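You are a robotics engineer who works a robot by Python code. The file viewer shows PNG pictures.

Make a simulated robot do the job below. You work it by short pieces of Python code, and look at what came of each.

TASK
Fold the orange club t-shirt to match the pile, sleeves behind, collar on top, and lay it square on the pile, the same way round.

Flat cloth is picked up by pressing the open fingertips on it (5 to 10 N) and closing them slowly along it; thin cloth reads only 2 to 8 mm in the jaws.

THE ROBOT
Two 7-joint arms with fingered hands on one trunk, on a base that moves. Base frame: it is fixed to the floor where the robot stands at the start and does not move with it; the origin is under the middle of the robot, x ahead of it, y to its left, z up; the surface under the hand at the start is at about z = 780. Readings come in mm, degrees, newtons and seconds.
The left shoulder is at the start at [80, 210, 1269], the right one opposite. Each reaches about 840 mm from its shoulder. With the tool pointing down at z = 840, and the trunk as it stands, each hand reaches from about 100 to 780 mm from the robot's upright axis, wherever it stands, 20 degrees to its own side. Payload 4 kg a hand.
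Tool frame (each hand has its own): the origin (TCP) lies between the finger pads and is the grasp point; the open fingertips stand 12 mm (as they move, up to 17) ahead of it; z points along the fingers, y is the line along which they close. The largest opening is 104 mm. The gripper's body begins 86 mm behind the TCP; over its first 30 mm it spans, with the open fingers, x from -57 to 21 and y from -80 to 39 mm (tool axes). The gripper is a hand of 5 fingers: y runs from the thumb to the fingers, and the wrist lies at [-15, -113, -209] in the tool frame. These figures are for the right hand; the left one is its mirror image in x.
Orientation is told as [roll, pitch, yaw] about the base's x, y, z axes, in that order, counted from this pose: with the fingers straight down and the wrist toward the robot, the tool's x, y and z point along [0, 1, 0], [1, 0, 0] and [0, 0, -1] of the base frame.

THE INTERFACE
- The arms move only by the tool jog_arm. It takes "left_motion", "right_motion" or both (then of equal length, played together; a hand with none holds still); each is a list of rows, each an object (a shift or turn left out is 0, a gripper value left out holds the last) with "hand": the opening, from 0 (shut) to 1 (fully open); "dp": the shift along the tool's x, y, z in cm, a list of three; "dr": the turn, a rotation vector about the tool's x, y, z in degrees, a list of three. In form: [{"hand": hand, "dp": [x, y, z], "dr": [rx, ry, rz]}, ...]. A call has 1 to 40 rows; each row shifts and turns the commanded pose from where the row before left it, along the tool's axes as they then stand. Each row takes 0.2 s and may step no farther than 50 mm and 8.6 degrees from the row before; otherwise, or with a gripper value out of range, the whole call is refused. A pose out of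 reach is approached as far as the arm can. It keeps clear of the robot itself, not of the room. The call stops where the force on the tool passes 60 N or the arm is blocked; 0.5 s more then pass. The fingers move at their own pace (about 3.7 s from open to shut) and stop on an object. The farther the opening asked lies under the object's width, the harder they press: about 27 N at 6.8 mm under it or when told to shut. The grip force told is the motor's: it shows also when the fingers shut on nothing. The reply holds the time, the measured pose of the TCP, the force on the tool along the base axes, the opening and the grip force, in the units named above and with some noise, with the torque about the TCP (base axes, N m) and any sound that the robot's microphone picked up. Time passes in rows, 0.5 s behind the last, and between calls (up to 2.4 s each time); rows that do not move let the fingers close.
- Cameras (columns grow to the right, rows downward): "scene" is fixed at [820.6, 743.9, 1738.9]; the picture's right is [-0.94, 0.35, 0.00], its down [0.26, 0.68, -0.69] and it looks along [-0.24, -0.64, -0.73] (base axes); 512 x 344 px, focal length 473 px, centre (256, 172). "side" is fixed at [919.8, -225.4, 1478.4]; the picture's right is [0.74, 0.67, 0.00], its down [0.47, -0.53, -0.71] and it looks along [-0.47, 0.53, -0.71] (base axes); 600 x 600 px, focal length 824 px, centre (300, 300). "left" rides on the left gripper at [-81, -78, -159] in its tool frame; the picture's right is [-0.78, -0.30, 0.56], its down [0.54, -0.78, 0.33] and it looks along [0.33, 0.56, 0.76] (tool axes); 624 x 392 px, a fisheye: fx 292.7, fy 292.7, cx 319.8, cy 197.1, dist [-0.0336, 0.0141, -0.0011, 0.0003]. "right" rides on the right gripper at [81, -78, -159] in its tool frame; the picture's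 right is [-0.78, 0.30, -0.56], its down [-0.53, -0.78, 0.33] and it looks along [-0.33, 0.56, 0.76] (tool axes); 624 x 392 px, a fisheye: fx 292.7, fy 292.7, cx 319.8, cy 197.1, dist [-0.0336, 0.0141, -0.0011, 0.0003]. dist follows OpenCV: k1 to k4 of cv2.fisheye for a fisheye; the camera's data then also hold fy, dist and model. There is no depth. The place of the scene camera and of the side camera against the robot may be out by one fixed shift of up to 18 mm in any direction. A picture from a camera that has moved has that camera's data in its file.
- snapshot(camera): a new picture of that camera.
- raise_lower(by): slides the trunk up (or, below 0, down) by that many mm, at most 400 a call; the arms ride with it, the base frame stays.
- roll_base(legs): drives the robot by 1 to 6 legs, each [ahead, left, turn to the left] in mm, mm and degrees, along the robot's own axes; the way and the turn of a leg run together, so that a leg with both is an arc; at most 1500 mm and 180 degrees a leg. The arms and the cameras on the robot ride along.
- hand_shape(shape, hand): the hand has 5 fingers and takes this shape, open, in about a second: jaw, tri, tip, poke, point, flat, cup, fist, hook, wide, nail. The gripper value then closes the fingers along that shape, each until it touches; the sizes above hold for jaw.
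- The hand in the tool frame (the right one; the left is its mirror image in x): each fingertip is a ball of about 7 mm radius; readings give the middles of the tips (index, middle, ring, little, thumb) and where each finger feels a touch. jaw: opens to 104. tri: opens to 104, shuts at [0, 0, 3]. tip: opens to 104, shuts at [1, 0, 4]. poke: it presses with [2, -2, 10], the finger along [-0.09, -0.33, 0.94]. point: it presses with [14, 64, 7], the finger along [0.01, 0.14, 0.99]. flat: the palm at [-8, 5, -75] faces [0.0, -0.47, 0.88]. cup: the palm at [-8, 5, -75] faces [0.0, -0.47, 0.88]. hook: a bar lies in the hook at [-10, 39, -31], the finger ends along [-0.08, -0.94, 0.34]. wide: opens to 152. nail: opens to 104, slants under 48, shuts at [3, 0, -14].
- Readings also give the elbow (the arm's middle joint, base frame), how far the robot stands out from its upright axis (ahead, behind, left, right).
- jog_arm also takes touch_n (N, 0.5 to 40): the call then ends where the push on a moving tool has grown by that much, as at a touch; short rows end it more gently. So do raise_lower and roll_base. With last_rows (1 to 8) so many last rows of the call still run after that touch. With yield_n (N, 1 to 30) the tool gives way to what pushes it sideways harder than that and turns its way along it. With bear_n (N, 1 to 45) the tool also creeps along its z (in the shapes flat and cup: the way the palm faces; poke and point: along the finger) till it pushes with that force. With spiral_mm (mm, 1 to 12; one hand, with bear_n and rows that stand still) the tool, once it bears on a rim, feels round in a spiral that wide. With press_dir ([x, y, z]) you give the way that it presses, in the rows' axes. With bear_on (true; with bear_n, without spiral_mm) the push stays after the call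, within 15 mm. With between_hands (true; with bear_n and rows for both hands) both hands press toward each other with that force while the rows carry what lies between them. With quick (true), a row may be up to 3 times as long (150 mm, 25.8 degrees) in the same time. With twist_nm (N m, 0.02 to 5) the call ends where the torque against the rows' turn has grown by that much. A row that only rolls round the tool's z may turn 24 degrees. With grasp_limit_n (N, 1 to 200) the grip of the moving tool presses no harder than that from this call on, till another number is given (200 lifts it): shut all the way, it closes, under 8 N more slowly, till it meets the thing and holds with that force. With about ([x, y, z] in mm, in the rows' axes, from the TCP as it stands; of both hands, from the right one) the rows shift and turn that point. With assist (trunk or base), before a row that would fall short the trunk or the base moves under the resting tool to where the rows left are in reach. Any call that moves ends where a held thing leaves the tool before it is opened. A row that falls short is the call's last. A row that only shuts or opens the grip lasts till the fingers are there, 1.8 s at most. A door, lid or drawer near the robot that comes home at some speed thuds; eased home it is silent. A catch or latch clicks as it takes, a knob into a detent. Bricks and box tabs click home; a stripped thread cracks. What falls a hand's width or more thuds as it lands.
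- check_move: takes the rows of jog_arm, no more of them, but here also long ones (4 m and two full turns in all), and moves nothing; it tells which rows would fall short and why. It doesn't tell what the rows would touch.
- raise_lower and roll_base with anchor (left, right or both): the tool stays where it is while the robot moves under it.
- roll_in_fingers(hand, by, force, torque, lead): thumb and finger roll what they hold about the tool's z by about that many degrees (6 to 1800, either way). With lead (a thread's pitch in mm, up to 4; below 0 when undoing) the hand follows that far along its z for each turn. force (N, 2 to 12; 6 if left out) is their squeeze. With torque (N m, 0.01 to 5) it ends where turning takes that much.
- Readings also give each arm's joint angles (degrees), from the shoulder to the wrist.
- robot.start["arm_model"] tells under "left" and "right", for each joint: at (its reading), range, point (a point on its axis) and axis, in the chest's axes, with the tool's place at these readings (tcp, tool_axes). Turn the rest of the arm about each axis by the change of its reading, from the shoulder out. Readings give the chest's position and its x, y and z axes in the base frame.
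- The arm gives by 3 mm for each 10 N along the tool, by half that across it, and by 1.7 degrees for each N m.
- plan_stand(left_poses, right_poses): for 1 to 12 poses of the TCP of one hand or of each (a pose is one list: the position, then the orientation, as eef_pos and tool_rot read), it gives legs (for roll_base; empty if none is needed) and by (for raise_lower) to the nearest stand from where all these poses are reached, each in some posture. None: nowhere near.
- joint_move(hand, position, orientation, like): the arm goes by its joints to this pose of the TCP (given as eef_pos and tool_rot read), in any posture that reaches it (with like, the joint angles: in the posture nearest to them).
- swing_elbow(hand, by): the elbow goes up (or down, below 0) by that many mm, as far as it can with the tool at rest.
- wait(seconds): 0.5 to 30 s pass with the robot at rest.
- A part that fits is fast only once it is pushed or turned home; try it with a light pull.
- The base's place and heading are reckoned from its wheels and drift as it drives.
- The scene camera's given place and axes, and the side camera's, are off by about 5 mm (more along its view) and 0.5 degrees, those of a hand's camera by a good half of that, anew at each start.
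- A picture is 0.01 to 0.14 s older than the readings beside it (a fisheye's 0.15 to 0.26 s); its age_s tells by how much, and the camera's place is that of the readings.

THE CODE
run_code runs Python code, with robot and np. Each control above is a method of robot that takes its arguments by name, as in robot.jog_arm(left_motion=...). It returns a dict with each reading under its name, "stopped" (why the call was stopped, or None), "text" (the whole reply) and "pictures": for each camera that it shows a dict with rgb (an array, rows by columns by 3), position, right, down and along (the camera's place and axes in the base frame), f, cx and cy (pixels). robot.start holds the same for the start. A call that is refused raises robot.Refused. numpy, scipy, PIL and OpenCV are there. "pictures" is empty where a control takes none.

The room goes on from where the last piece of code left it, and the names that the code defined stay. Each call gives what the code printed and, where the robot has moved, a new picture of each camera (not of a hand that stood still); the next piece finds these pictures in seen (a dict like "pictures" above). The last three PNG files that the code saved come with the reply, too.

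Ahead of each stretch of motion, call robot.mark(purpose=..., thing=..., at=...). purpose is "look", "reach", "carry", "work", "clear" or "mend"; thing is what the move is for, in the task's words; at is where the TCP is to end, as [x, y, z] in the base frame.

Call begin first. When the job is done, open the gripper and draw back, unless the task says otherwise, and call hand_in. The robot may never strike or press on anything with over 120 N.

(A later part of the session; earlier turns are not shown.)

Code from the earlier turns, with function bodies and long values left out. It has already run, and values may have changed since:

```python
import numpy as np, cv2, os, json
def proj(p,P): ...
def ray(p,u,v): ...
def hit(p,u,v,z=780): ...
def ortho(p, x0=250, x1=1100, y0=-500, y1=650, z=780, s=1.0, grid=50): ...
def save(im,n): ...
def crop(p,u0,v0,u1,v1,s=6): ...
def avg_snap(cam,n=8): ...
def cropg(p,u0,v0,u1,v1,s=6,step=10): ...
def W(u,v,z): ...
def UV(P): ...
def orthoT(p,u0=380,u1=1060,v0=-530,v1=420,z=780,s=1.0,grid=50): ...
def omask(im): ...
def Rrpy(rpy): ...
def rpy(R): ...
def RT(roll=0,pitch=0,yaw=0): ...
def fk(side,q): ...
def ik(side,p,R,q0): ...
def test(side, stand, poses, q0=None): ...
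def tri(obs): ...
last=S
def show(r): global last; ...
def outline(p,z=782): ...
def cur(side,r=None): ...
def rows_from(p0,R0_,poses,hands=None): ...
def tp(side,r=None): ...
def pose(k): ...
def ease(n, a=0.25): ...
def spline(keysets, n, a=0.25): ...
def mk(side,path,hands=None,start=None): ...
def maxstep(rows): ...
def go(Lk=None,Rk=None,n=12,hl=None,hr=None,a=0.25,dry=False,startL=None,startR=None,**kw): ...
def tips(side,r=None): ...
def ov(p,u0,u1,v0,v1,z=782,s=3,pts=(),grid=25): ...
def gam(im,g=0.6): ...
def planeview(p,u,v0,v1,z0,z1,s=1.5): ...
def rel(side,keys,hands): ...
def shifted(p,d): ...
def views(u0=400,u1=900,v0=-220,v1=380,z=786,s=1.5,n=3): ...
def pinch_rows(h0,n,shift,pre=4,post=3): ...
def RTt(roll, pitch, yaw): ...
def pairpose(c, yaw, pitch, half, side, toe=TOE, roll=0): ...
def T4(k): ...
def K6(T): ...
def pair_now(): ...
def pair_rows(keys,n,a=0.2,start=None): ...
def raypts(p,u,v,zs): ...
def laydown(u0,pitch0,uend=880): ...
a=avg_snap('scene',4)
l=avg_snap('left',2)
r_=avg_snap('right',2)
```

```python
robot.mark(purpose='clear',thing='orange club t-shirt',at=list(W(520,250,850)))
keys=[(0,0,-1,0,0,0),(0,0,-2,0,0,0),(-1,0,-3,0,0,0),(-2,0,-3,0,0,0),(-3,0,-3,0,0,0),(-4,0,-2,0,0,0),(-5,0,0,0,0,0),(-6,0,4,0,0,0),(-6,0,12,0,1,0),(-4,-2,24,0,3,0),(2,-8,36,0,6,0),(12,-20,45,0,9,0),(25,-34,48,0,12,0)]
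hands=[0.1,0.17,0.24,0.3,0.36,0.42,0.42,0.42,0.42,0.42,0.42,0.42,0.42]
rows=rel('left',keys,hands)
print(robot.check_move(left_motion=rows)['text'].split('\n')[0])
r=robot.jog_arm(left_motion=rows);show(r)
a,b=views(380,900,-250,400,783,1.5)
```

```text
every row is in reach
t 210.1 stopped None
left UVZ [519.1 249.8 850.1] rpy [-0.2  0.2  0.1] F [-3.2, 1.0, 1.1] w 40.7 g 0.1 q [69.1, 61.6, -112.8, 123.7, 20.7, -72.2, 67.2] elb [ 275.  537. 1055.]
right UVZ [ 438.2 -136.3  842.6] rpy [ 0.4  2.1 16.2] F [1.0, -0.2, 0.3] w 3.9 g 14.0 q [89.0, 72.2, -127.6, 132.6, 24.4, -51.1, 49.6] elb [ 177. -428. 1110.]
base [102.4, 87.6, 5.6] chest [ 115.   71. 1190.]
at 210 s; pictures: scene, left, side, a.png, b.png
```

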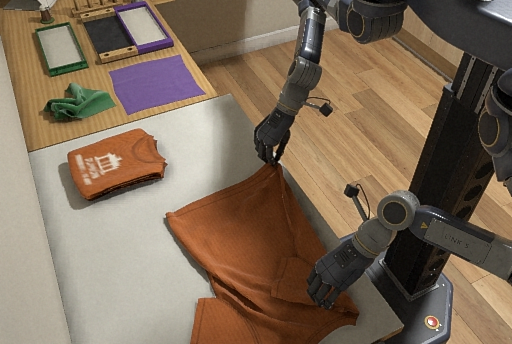

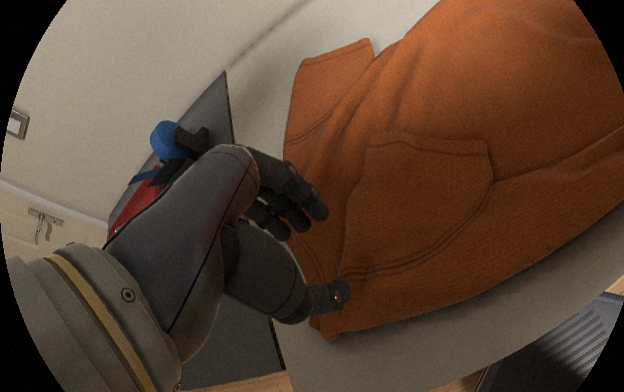

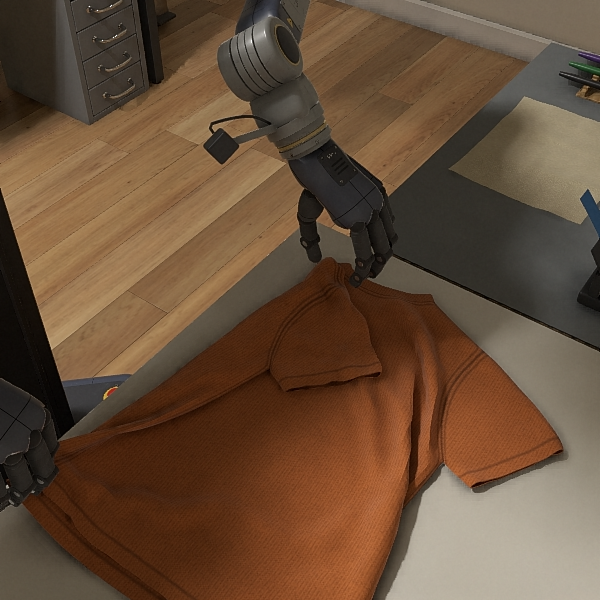

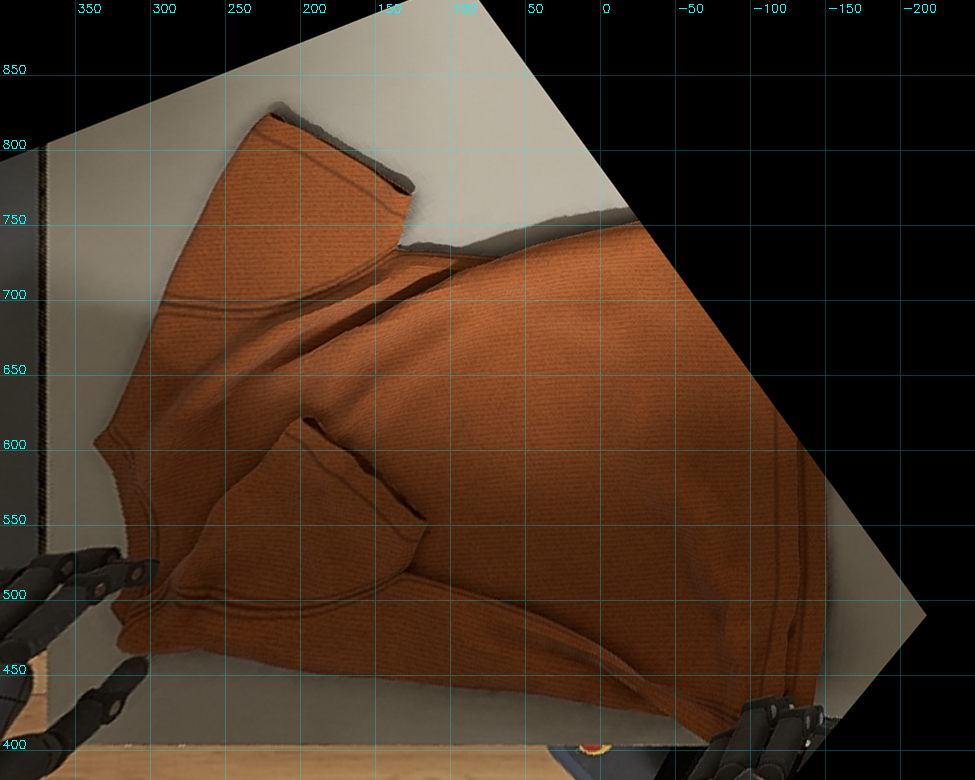

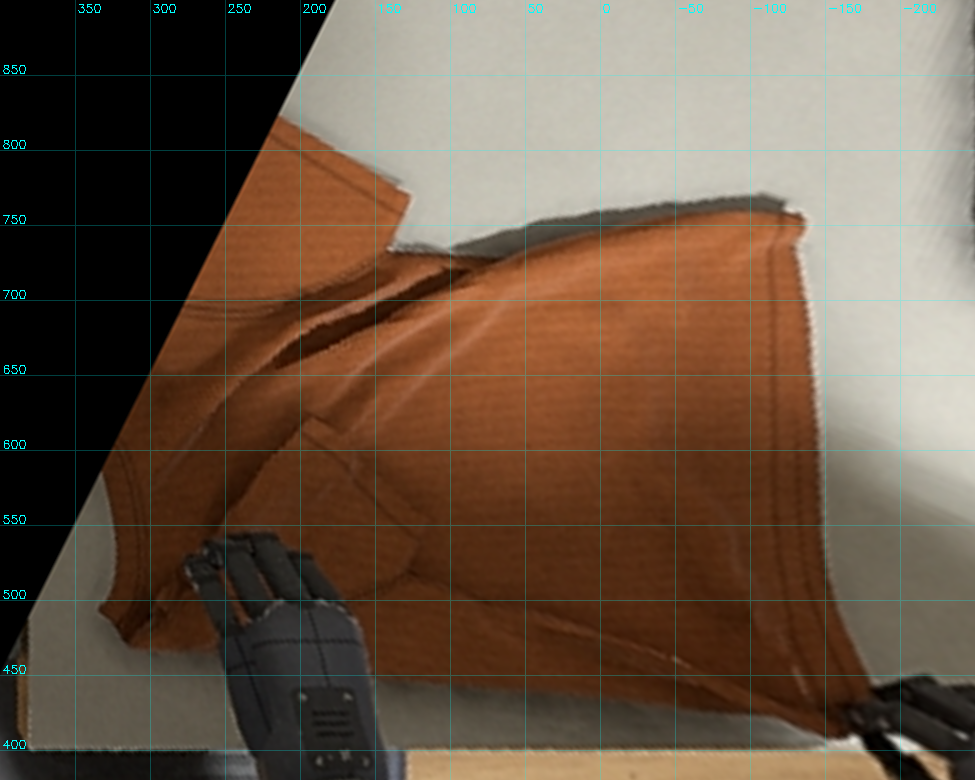

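```python
robot.mark(purpose='work',thing='orange club t-shirt',at=list(W(540,-130,812)))
r=go(None,[(480,-133,858,0,5,12),(520,-130,838,0,8,8)],n=10)
a,b=views(380,900,-250,400,783,1.5)
```

```text
right max step (np.float64(11.4), np.float64(1.3))
every row is in reach
t 212.5 stopped None
left UVZ [519.2 250.2 850.4] rpy [-0.2  0.   0.1] F [-2.1, 0.2, 0.5] w 40.7 g 0.1 q [69.2, 61.6, -112.8, 123.9, 20.5, -72.2, 67.3] elb [ 275.  538. 1054.]
right UVZ [ 520.6 -129.9  838.4] rpy [-0.1  8.   7.9] F [-0.8, 0.3, 0.1] w 3.9 g 14.1 q [67.1, 70.9, -110.9, 117.1, 39.5, -62.7, 54.6] elb [ 281. -410. 1098.]
base [102.4, 87.6, 5.6] chest [ 115.   72. 1190.]
at 213 s; pictures: scene, right, side, a.png, b.png
```

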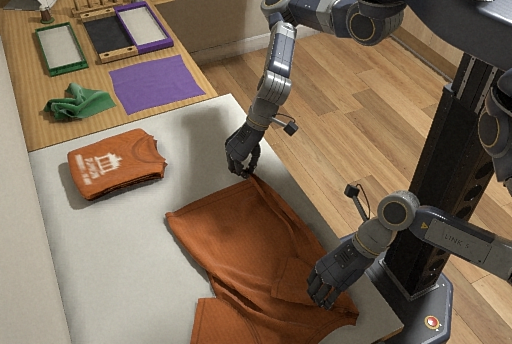

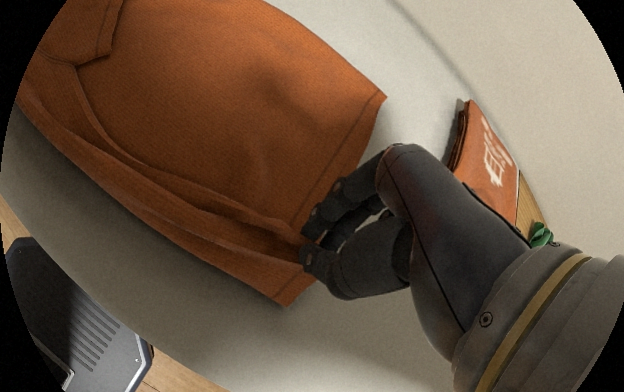

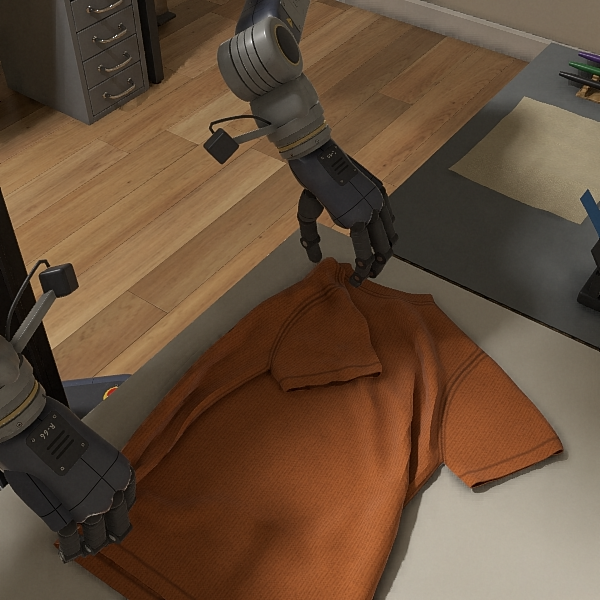

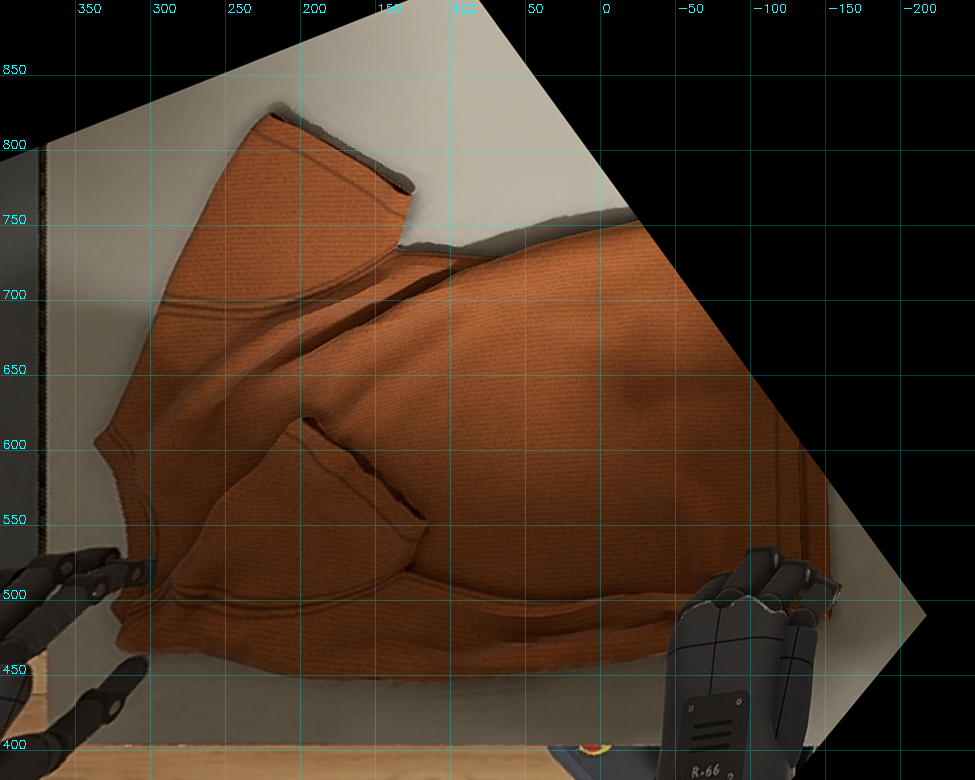

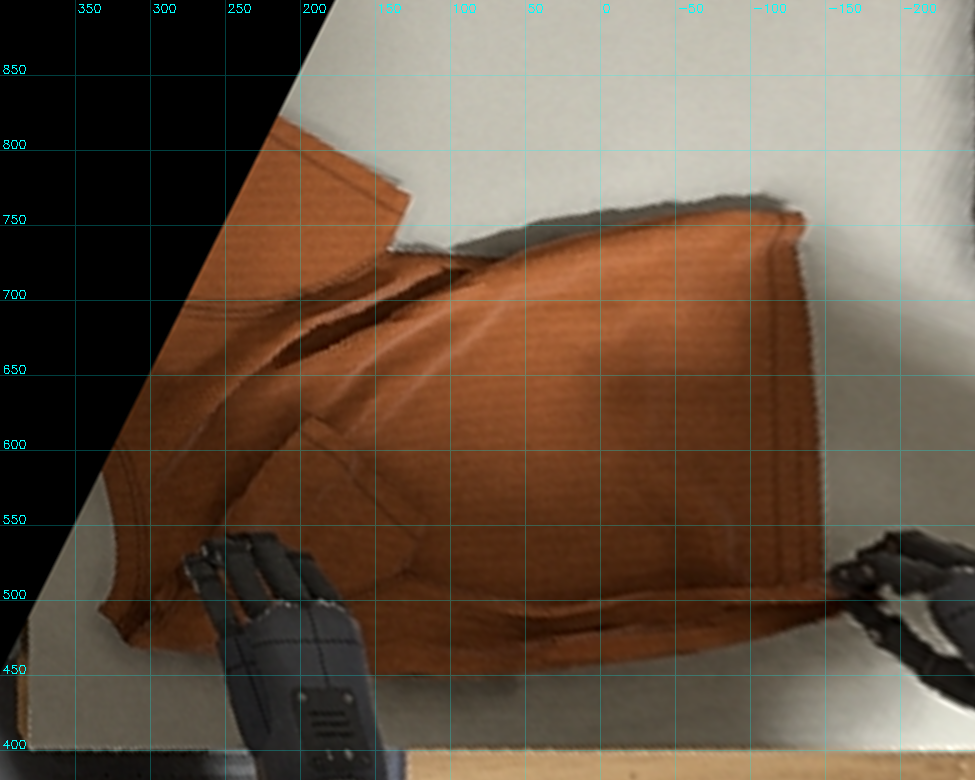

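```python
pr=avg_snap('right',4); pl=avg_snap('left',4)
save(cv2.resize(gam(pr['rgb']),None,fx=2.5,fy=2.5,interpolation=cv2.INTER_CUBIC),'a.png')
save(gam(orthoT(pr,400,700,-220,200,785,2.5,25)),'b.png')
save(cv2.resize(gam(a['rgb'][200:600,0:450]),None,fx=3,fy=3,interpolation=cv2.INTER_CUBIC),'c.png')
print(tips('right').round())
```

```text
[[ 529. -123.  832.]
 [ 530. -140.  833.]
 [ 528. -156.  837.]
 [ 534. -172.  850.]
 [ 515. -130.  838.]]
at 213 s; pictures: a.png, b.png, c.png
```

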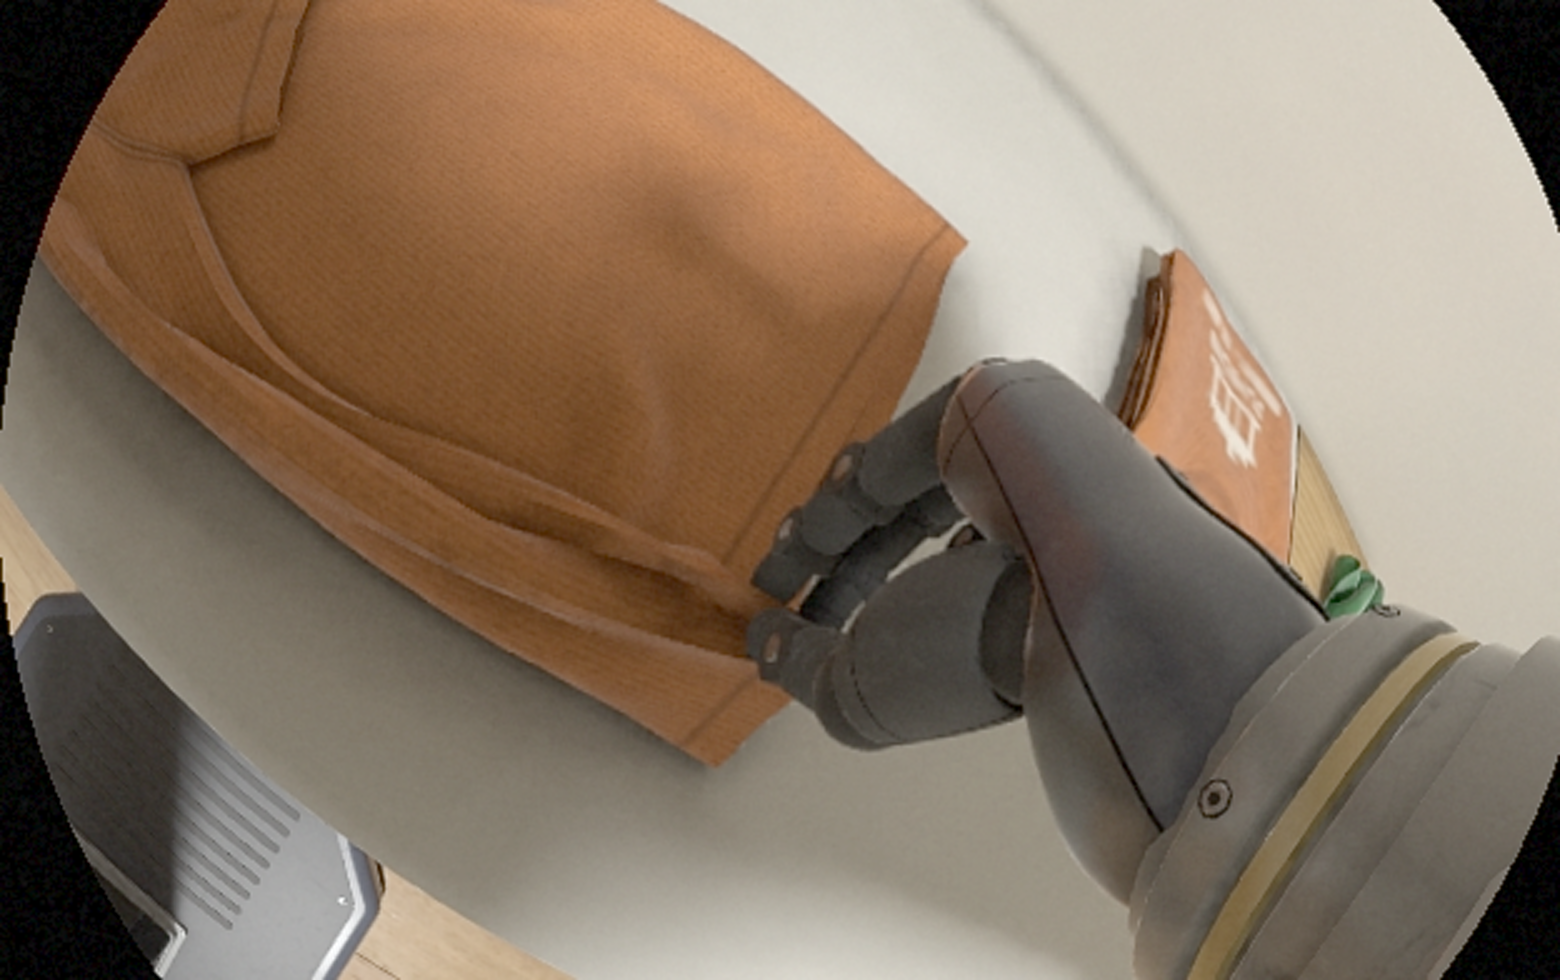

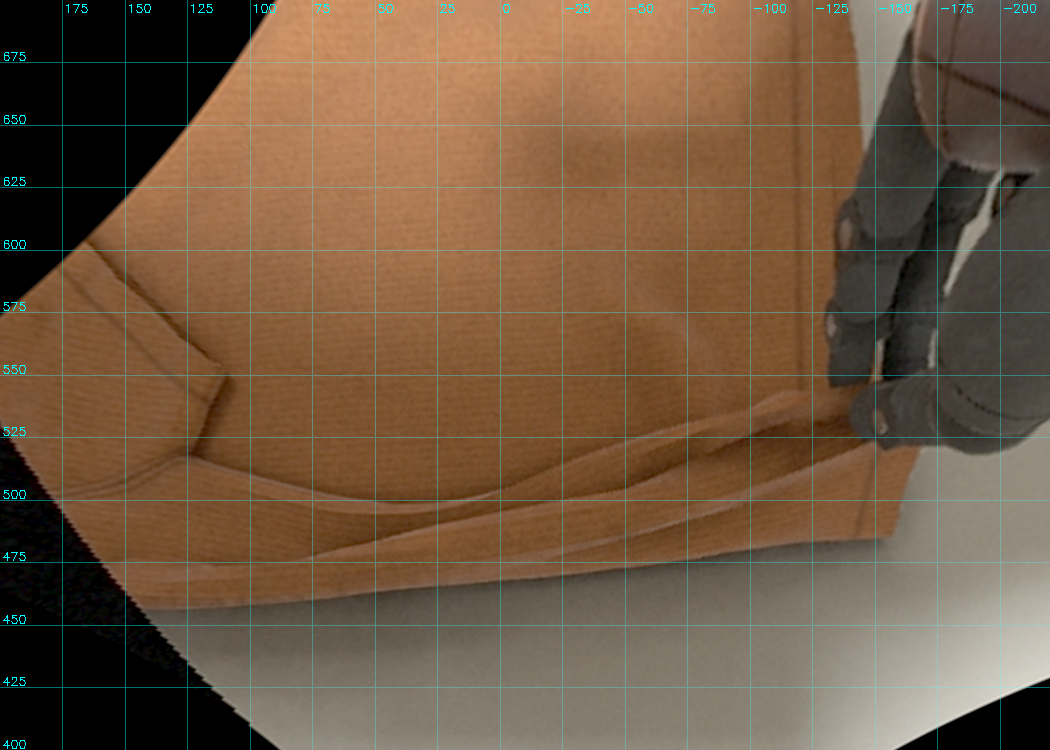

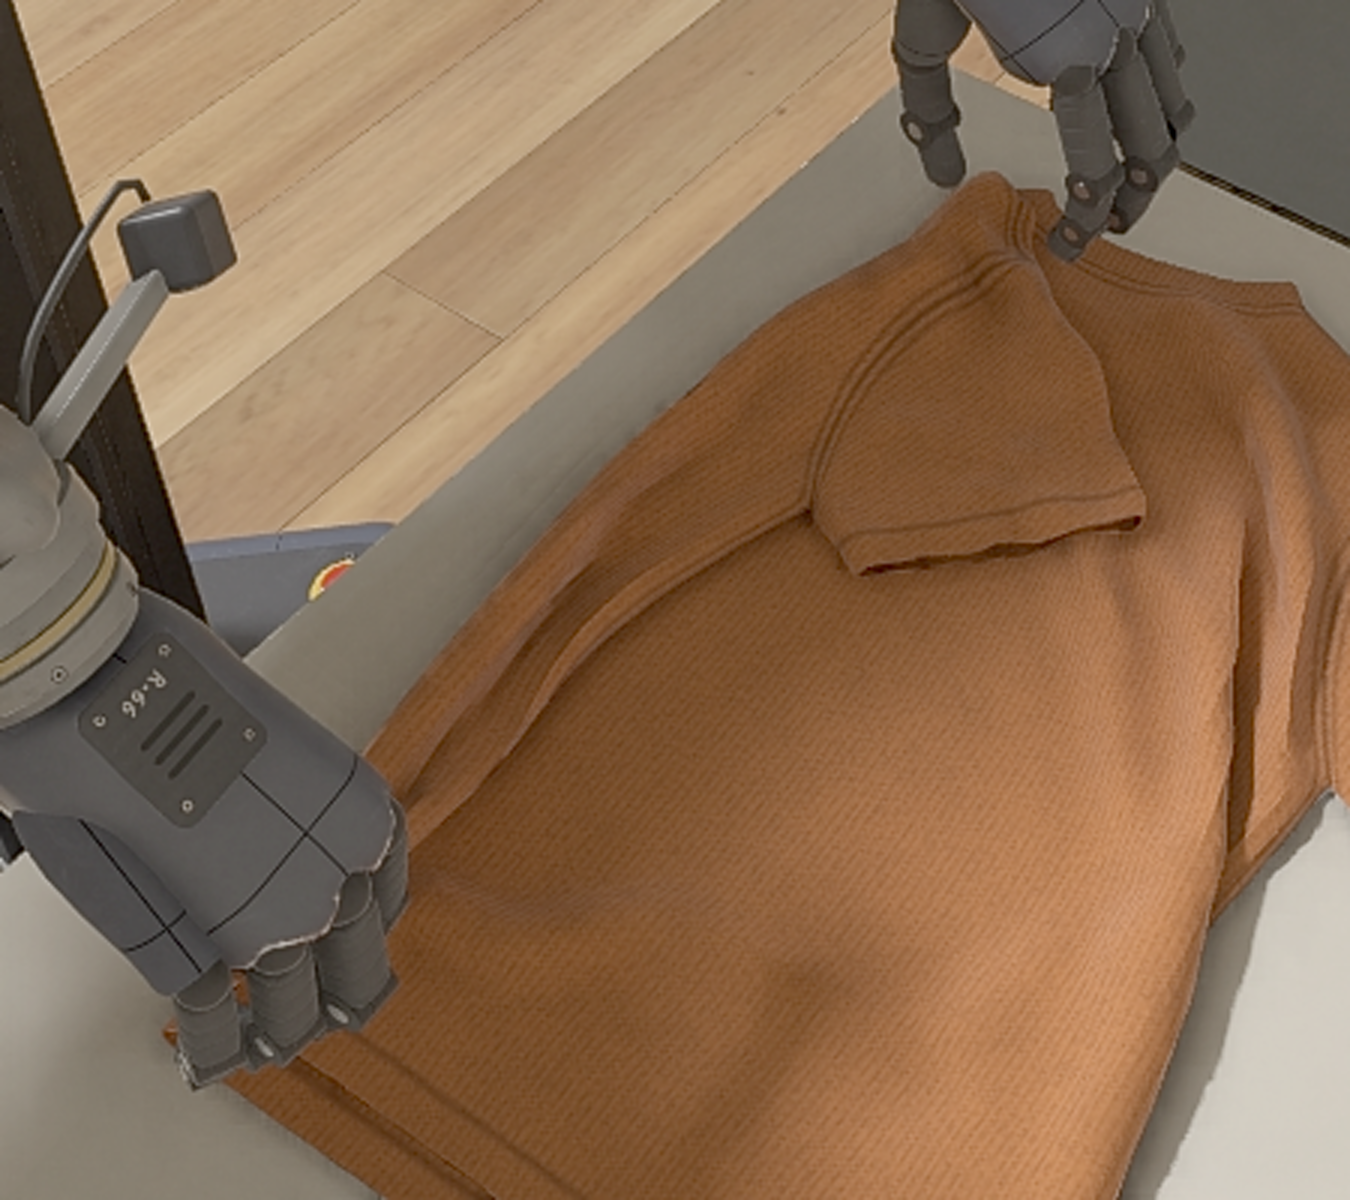

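```python
r=go(None,[(535,-138,828,0,9,5),(546,-144,811,0,10,3)],n=7)
a,b=views(380,900,-250,400,783,1.5)
pr=avg_snap('right',4)
save(cv2.resize(gam(pr['rgb']),None,fx=2.5,fy=2.5,interpolation=cv2.INTER_CUBIC),'c.png')
```

```text
right max step (np.float64(7.1), np.float64(1.2))
every row is in reach
t 215.1 stopped None
left UVZ [519.2 250.2 850.1] rpy [-0.2  0.1  0.1] F [-1.8, 0.2, 0.6] w 40.7 g 0.0 q [69.2, 61.6, -112.9, 123.9, 20.5, -72.2, 67.3] elb [ 274.  538. 1054.]
right UVZ [ 545.4 -144.   810.7] rpy [ 0.1 10.2  3.2] F [0.7, -0.1, 0.6] w 3.9 g 14.0 q [64.5, 68.3, -110.3, 108.3, 40.6, -61.7, 54.3] elb [ 292. -401. 1085.]
base [102.4, 87.6, 5.6] chest [ 115.   72. 1190.]
at 215 s; pictures: scene, right, side, a.png, b.png, c.png
```

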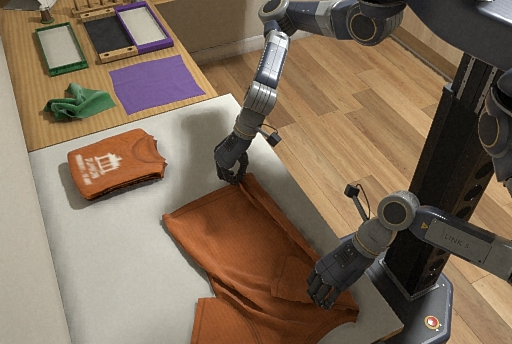

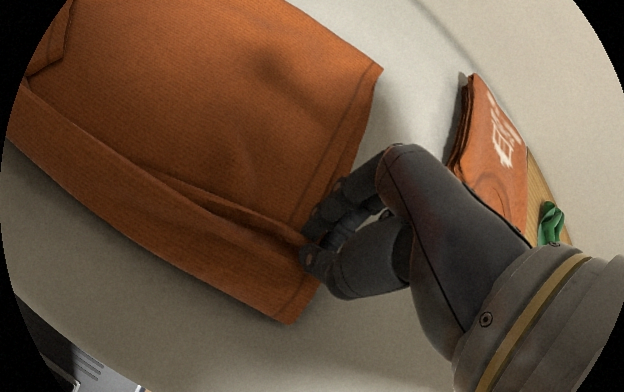

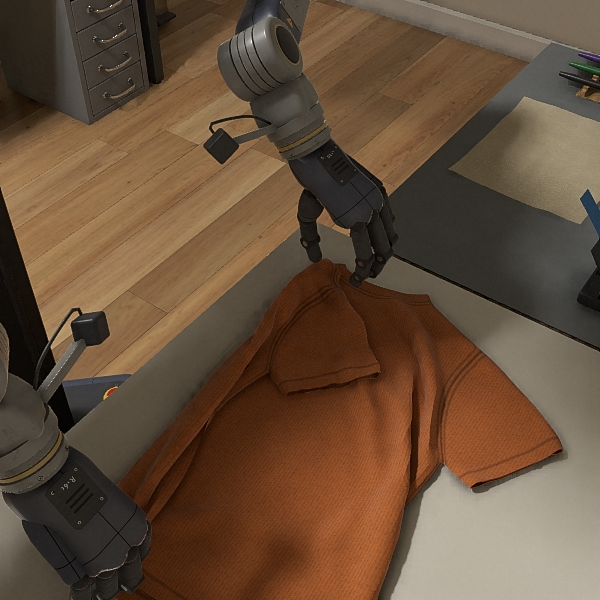

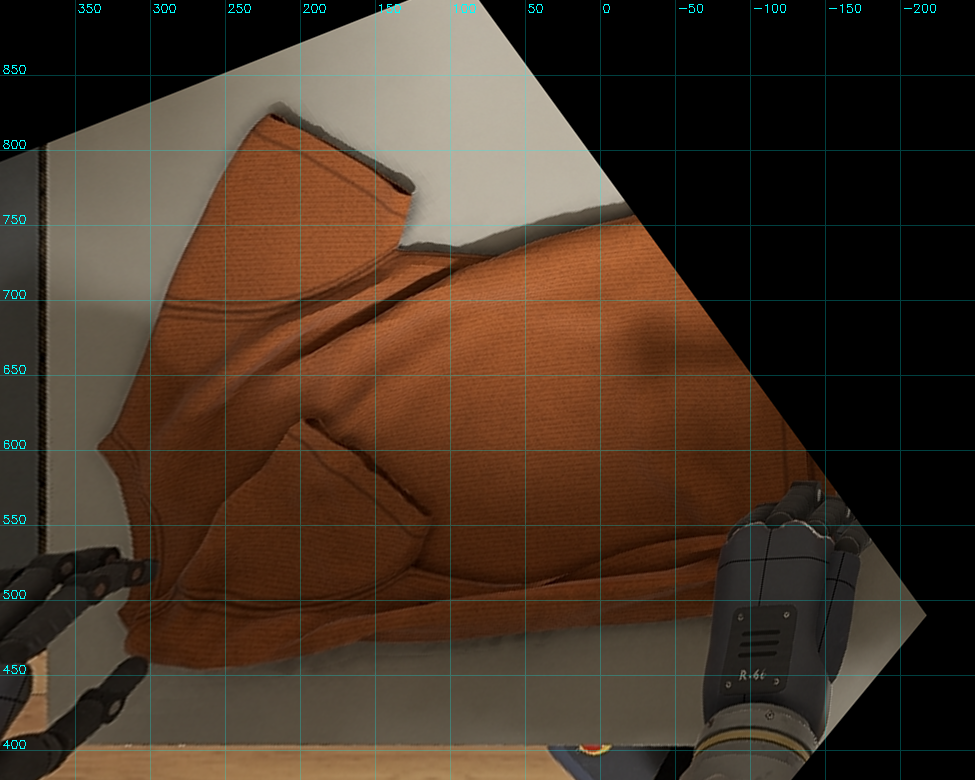

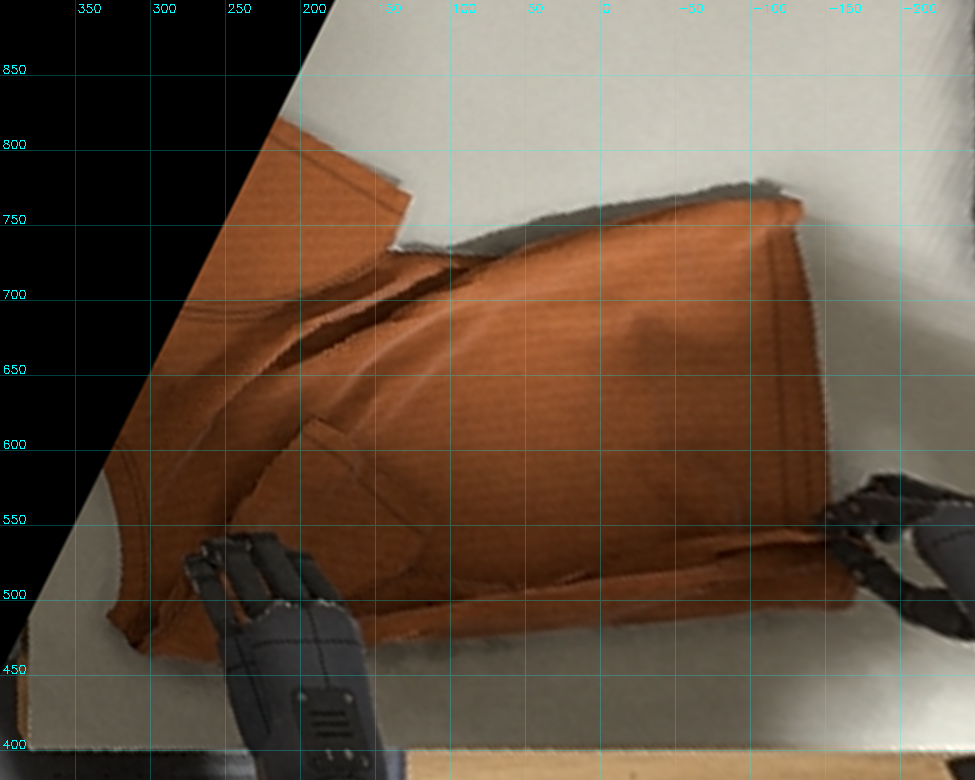

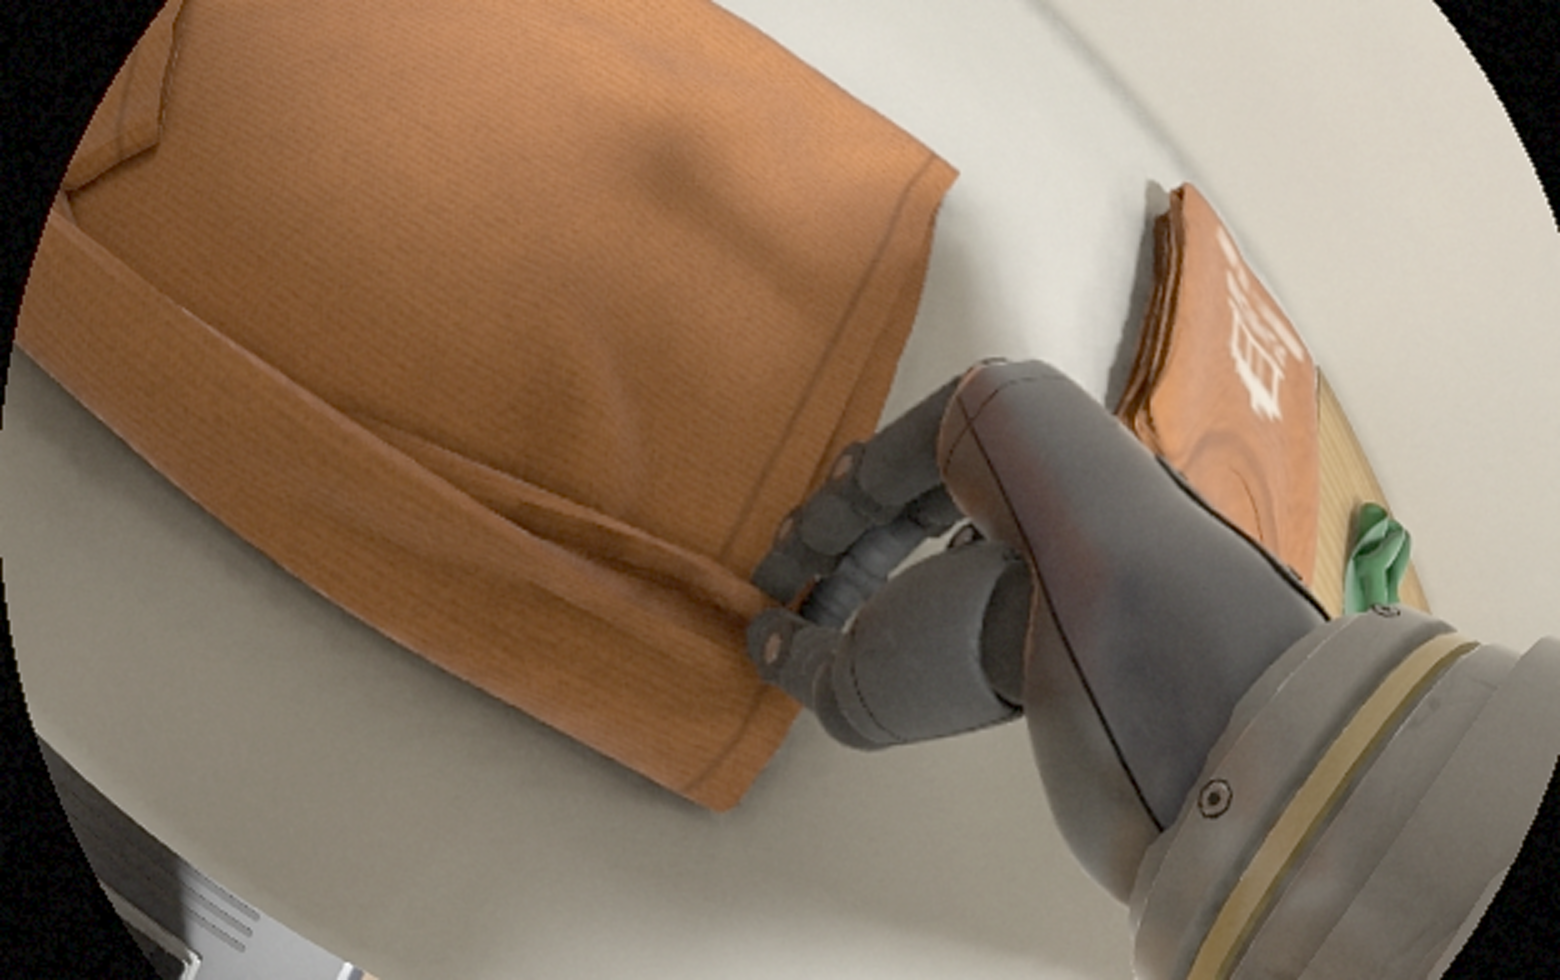

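```python
robot.mark(purpose='reach',thing='orange club t-shirt',at=list(W(541,150,795)))
r=go([(535,180,835,0,0,0),(541,150,803,0,0,0)],None,n=9,hl=0.36)
rows=pinch_rows(0.36,8,0,pre=4,post=3)
r=robot.jog_arm(left_motion=rows,bear_n=5);show(r)
print(r['left_fingertips'])
robot.mark(purpose='work',thing='orange club t-shirt',at=list(W(545,152,815)))
r=go([(544,152,815,0,0,0)],None,n=4)
print(r['left_fingertips'])
a,b=views(380,900,-250,400,783,1.5)
pl=avg_snap('left',4)
save(cv2.resize(gam(pl['rgb']),None,fx=2.5,fy=2.5,interpolation=cv2.INTER_CUBIC),'c.png')
```

```text
left max step (np.float64(16.6), np.float64(0.1))
every row is in reach
t 217.7 stopped None
left UVZ [541.1 149.9 803.2] rpy [ 0.2 -0.1  0. ] F [0.7, 0.3, 0.3] w 36.8 g 0.0 q [44.2, 49.5, -107.8, 109.6, 10.4, -79.6, 75.9] elb [ 349.  456. 1000.]
right UVZ [ 545.2 -144.2  810.8] rpy [ 0.1 10.1  3.2] F [0.8, 0.3, 0.4] w 3.9 g 14.4 q [64.5, 68.2, -110.3, 108.4, 40.5, -61.7, 54.4] elb [ 292. -402. 1085.]
base [102.4, 87.6, 5.6] chest [ 115.   71. 1190.]
t 223.4 stopped None
left UVZ [541.8 150.7 794.6] rpy [ 0.2 -0.2  0. ] F [-0.5, -0.2, 7.2] w 6.2 g 13.7 q [44.8, 48.8, -108.9, 108.4, 9.2, -78.1, 76.1] elb [346. 455. 997.]
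right UVZ [ 545.1 -144.2  810.9] rpy [ 0.1 10.1  3.2] F [1.0, 0.2, 0.4] w 3.9 g 13.7 q [64.5, 68.2, -110.3, 108.4, 40.5, -61.7, 54.4] elb [ 292. -402. 1085.]
base [102.4, 87.6, 5.6] chest [ 114.   71. 1190.]
[[-5.8, 11.1, 4.8], [10.7, 7.7, 1.9], [26.8, 5.2, -0.2], [42.5, 8.0, -11.9], [-2.2, -2.8, -0.4]]
left max step (np.float64(6.2), np.float64(0.1))
every row is in reach
t 224.7 stopped None
left UVZ [543.7 152.2 814.1] rpy [ 0.2 -0.1  0. ] F [-0.2, -0.6, -0.3] w 5.5 g 13.6 q [44.2, 50.0, -105.9, 110.7, 11.8, -80.8, 74.5] elb [ 350.  456. 1001.]
right UVZ [ 545.3 -144.3  810.9] rpy [ 0.1 10.1  3.2] F [1.0, 0.0, 0.5] w 3.9 g 13.7 q [64.5, 68.3, -110.3, 108.5, 40.5, -61.7, 54.4] elb [ 292. -402. 1085.]
base [102.4, 87.6, 5.6] chest [ 115.   71. 1190.]
[[-5.8, 11.1, 4.8], [10.6, 6.7, 1.3], [27.3, 5.5, -0.2], [42.9, 7.2, -12.4], [-1.4, -2.4, 0.0]]
at 225 s; pictures: scene, left, side, a.png, b.png, c.png
```

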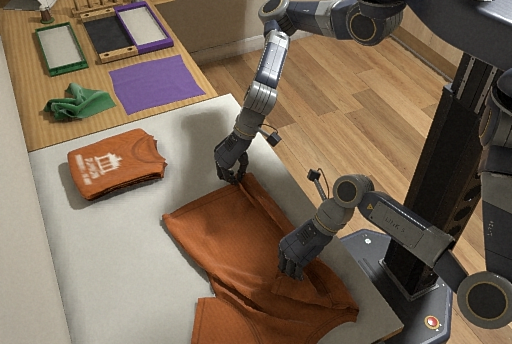

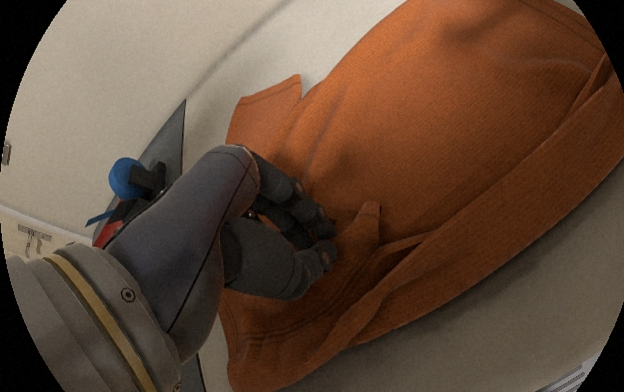

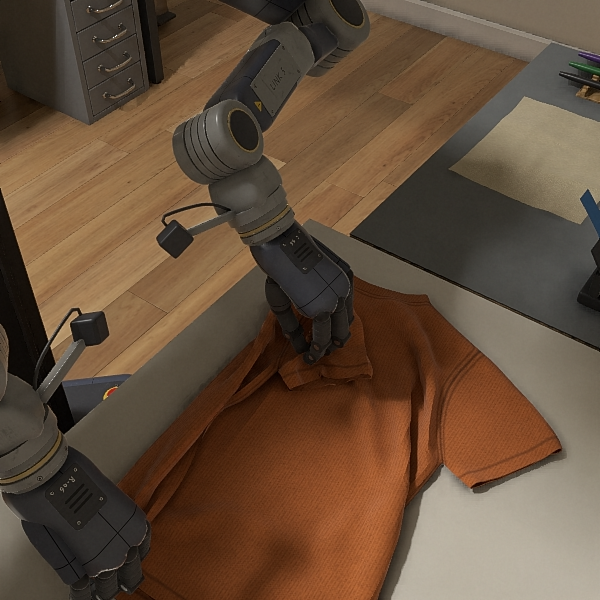

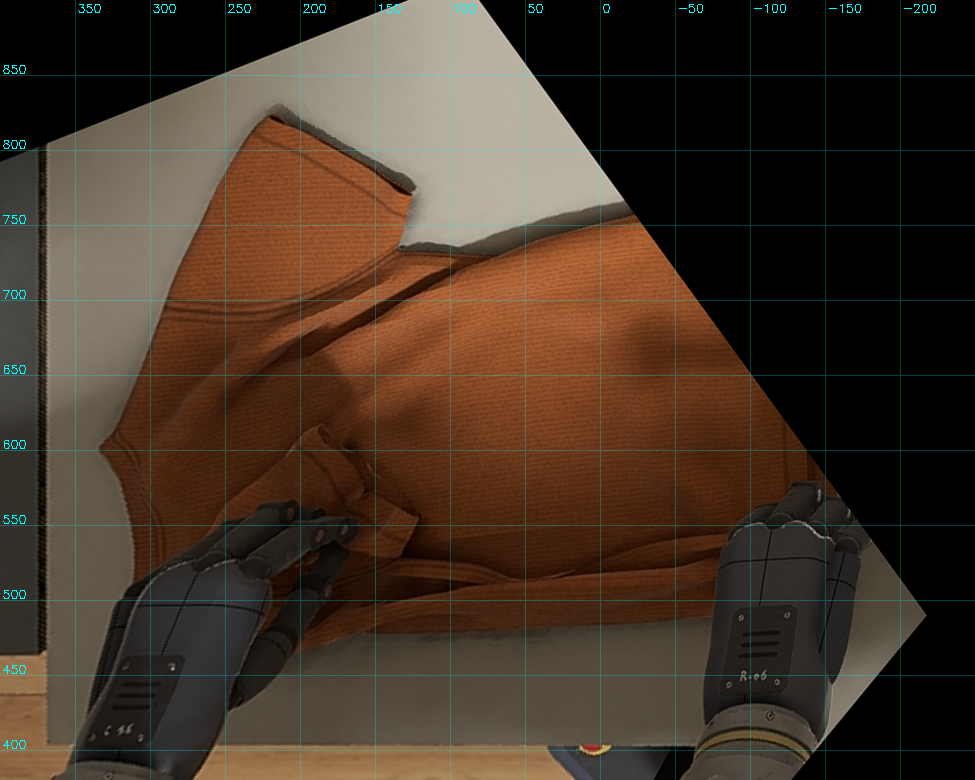

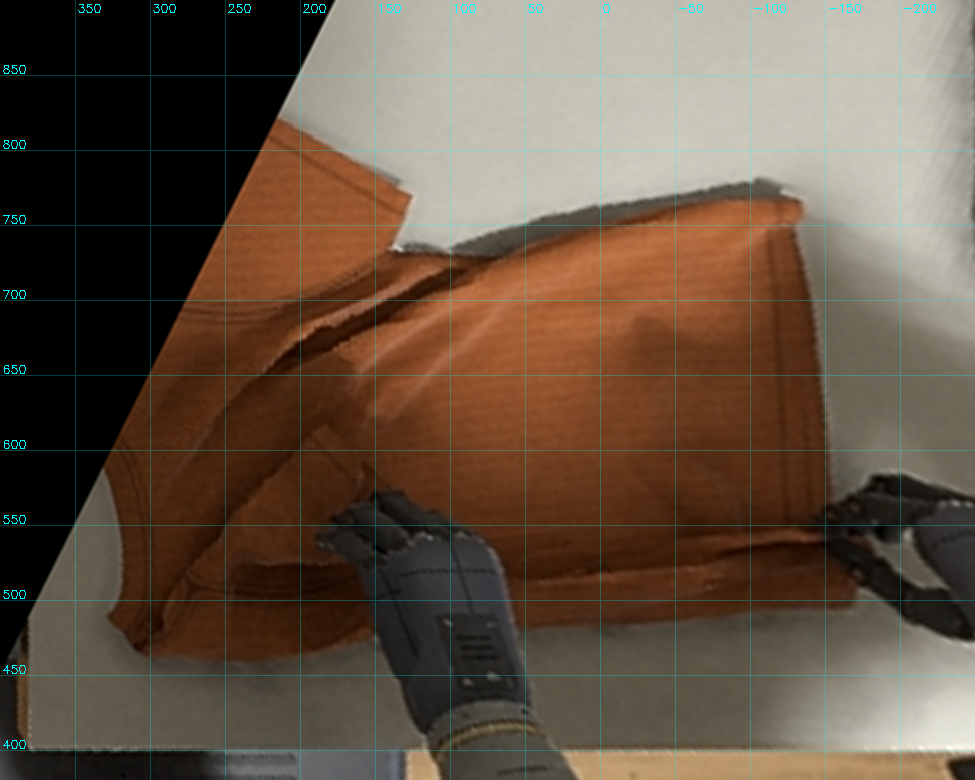

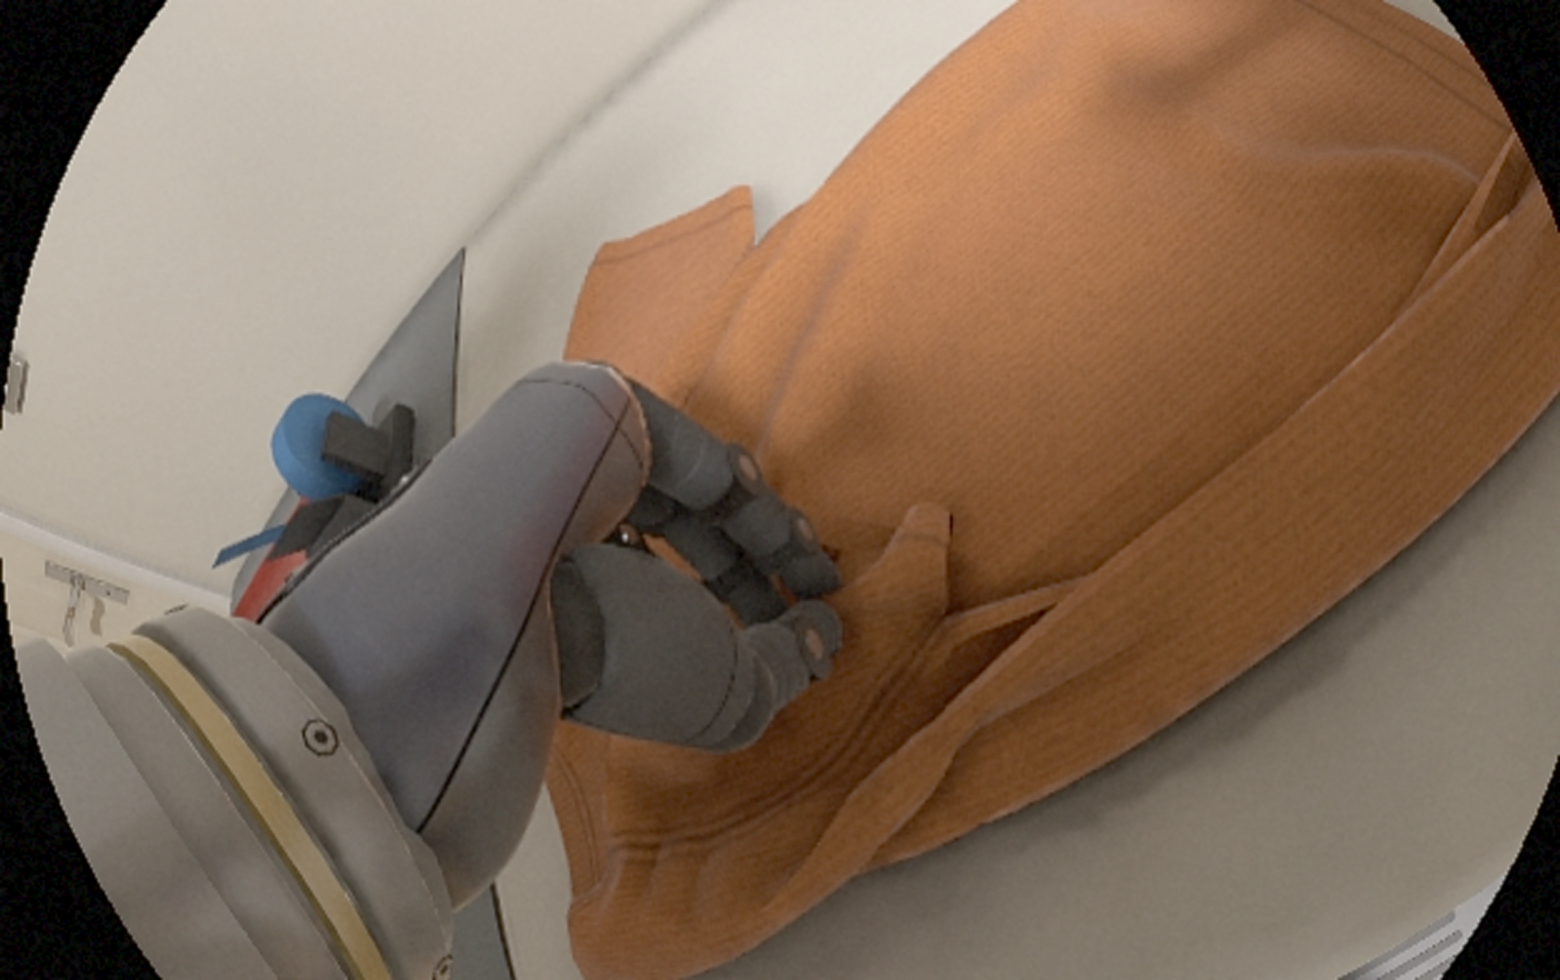

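```python
robot.mark(purpose='work',thing='orange club t-shirt',at=list(W(570,160,814)))
r=go([(570,162,815,0,4,0)],[(549,-138,814,0,10,2)],n=7)
a,b=views(380,900,-250,400,783,1.5)
pl=avg_snap('left',4);pr=avg_snap('right',4)
save(np.vstack([cv2.resize(gam(pl['rgb']),None,fx=1.8,fy=1.8,interpolation=cv2.INTER_CUBIC),cv2.resize(gam(pr['rgb']),None,fx=1.8,fy=1.8,interpolation=cv2.INTER_CUBIC)]),'c.png')
```

```text
left max step (np.float64(4.8), np.float64(0.7))
right max step (np.float64(1.4), np.float64(0.2))
every row is in reach
t 226.6 stopped None
left UVZ [570.5 161.2 814.8] rpy [-0.2  4.   0. ] F [-1.0, -1.9, 0.9] w 5.5 g 13.9 q [42.3, 53.3, -99.8, 104.9, 21.6, -78.1, 69.0] elb [ 362.  457. 1013.]
right UVZ [ 549.  -138.2  813.3] rpy [-0.1  9.8  1.7] F [0.2, -0.4, -0.7] w 3.9 g 13.8 q [62.9, 67.6, -109.3, 108.4, 39.3, -63.7, 56.7] elb [ 299. -398. 1081.]
base [102.4, 87.6, 5.6] chest [ 115.   71. 1190.]
at 227 s; pictures: scene, right, left, side, a.png, b.png, c.png
```

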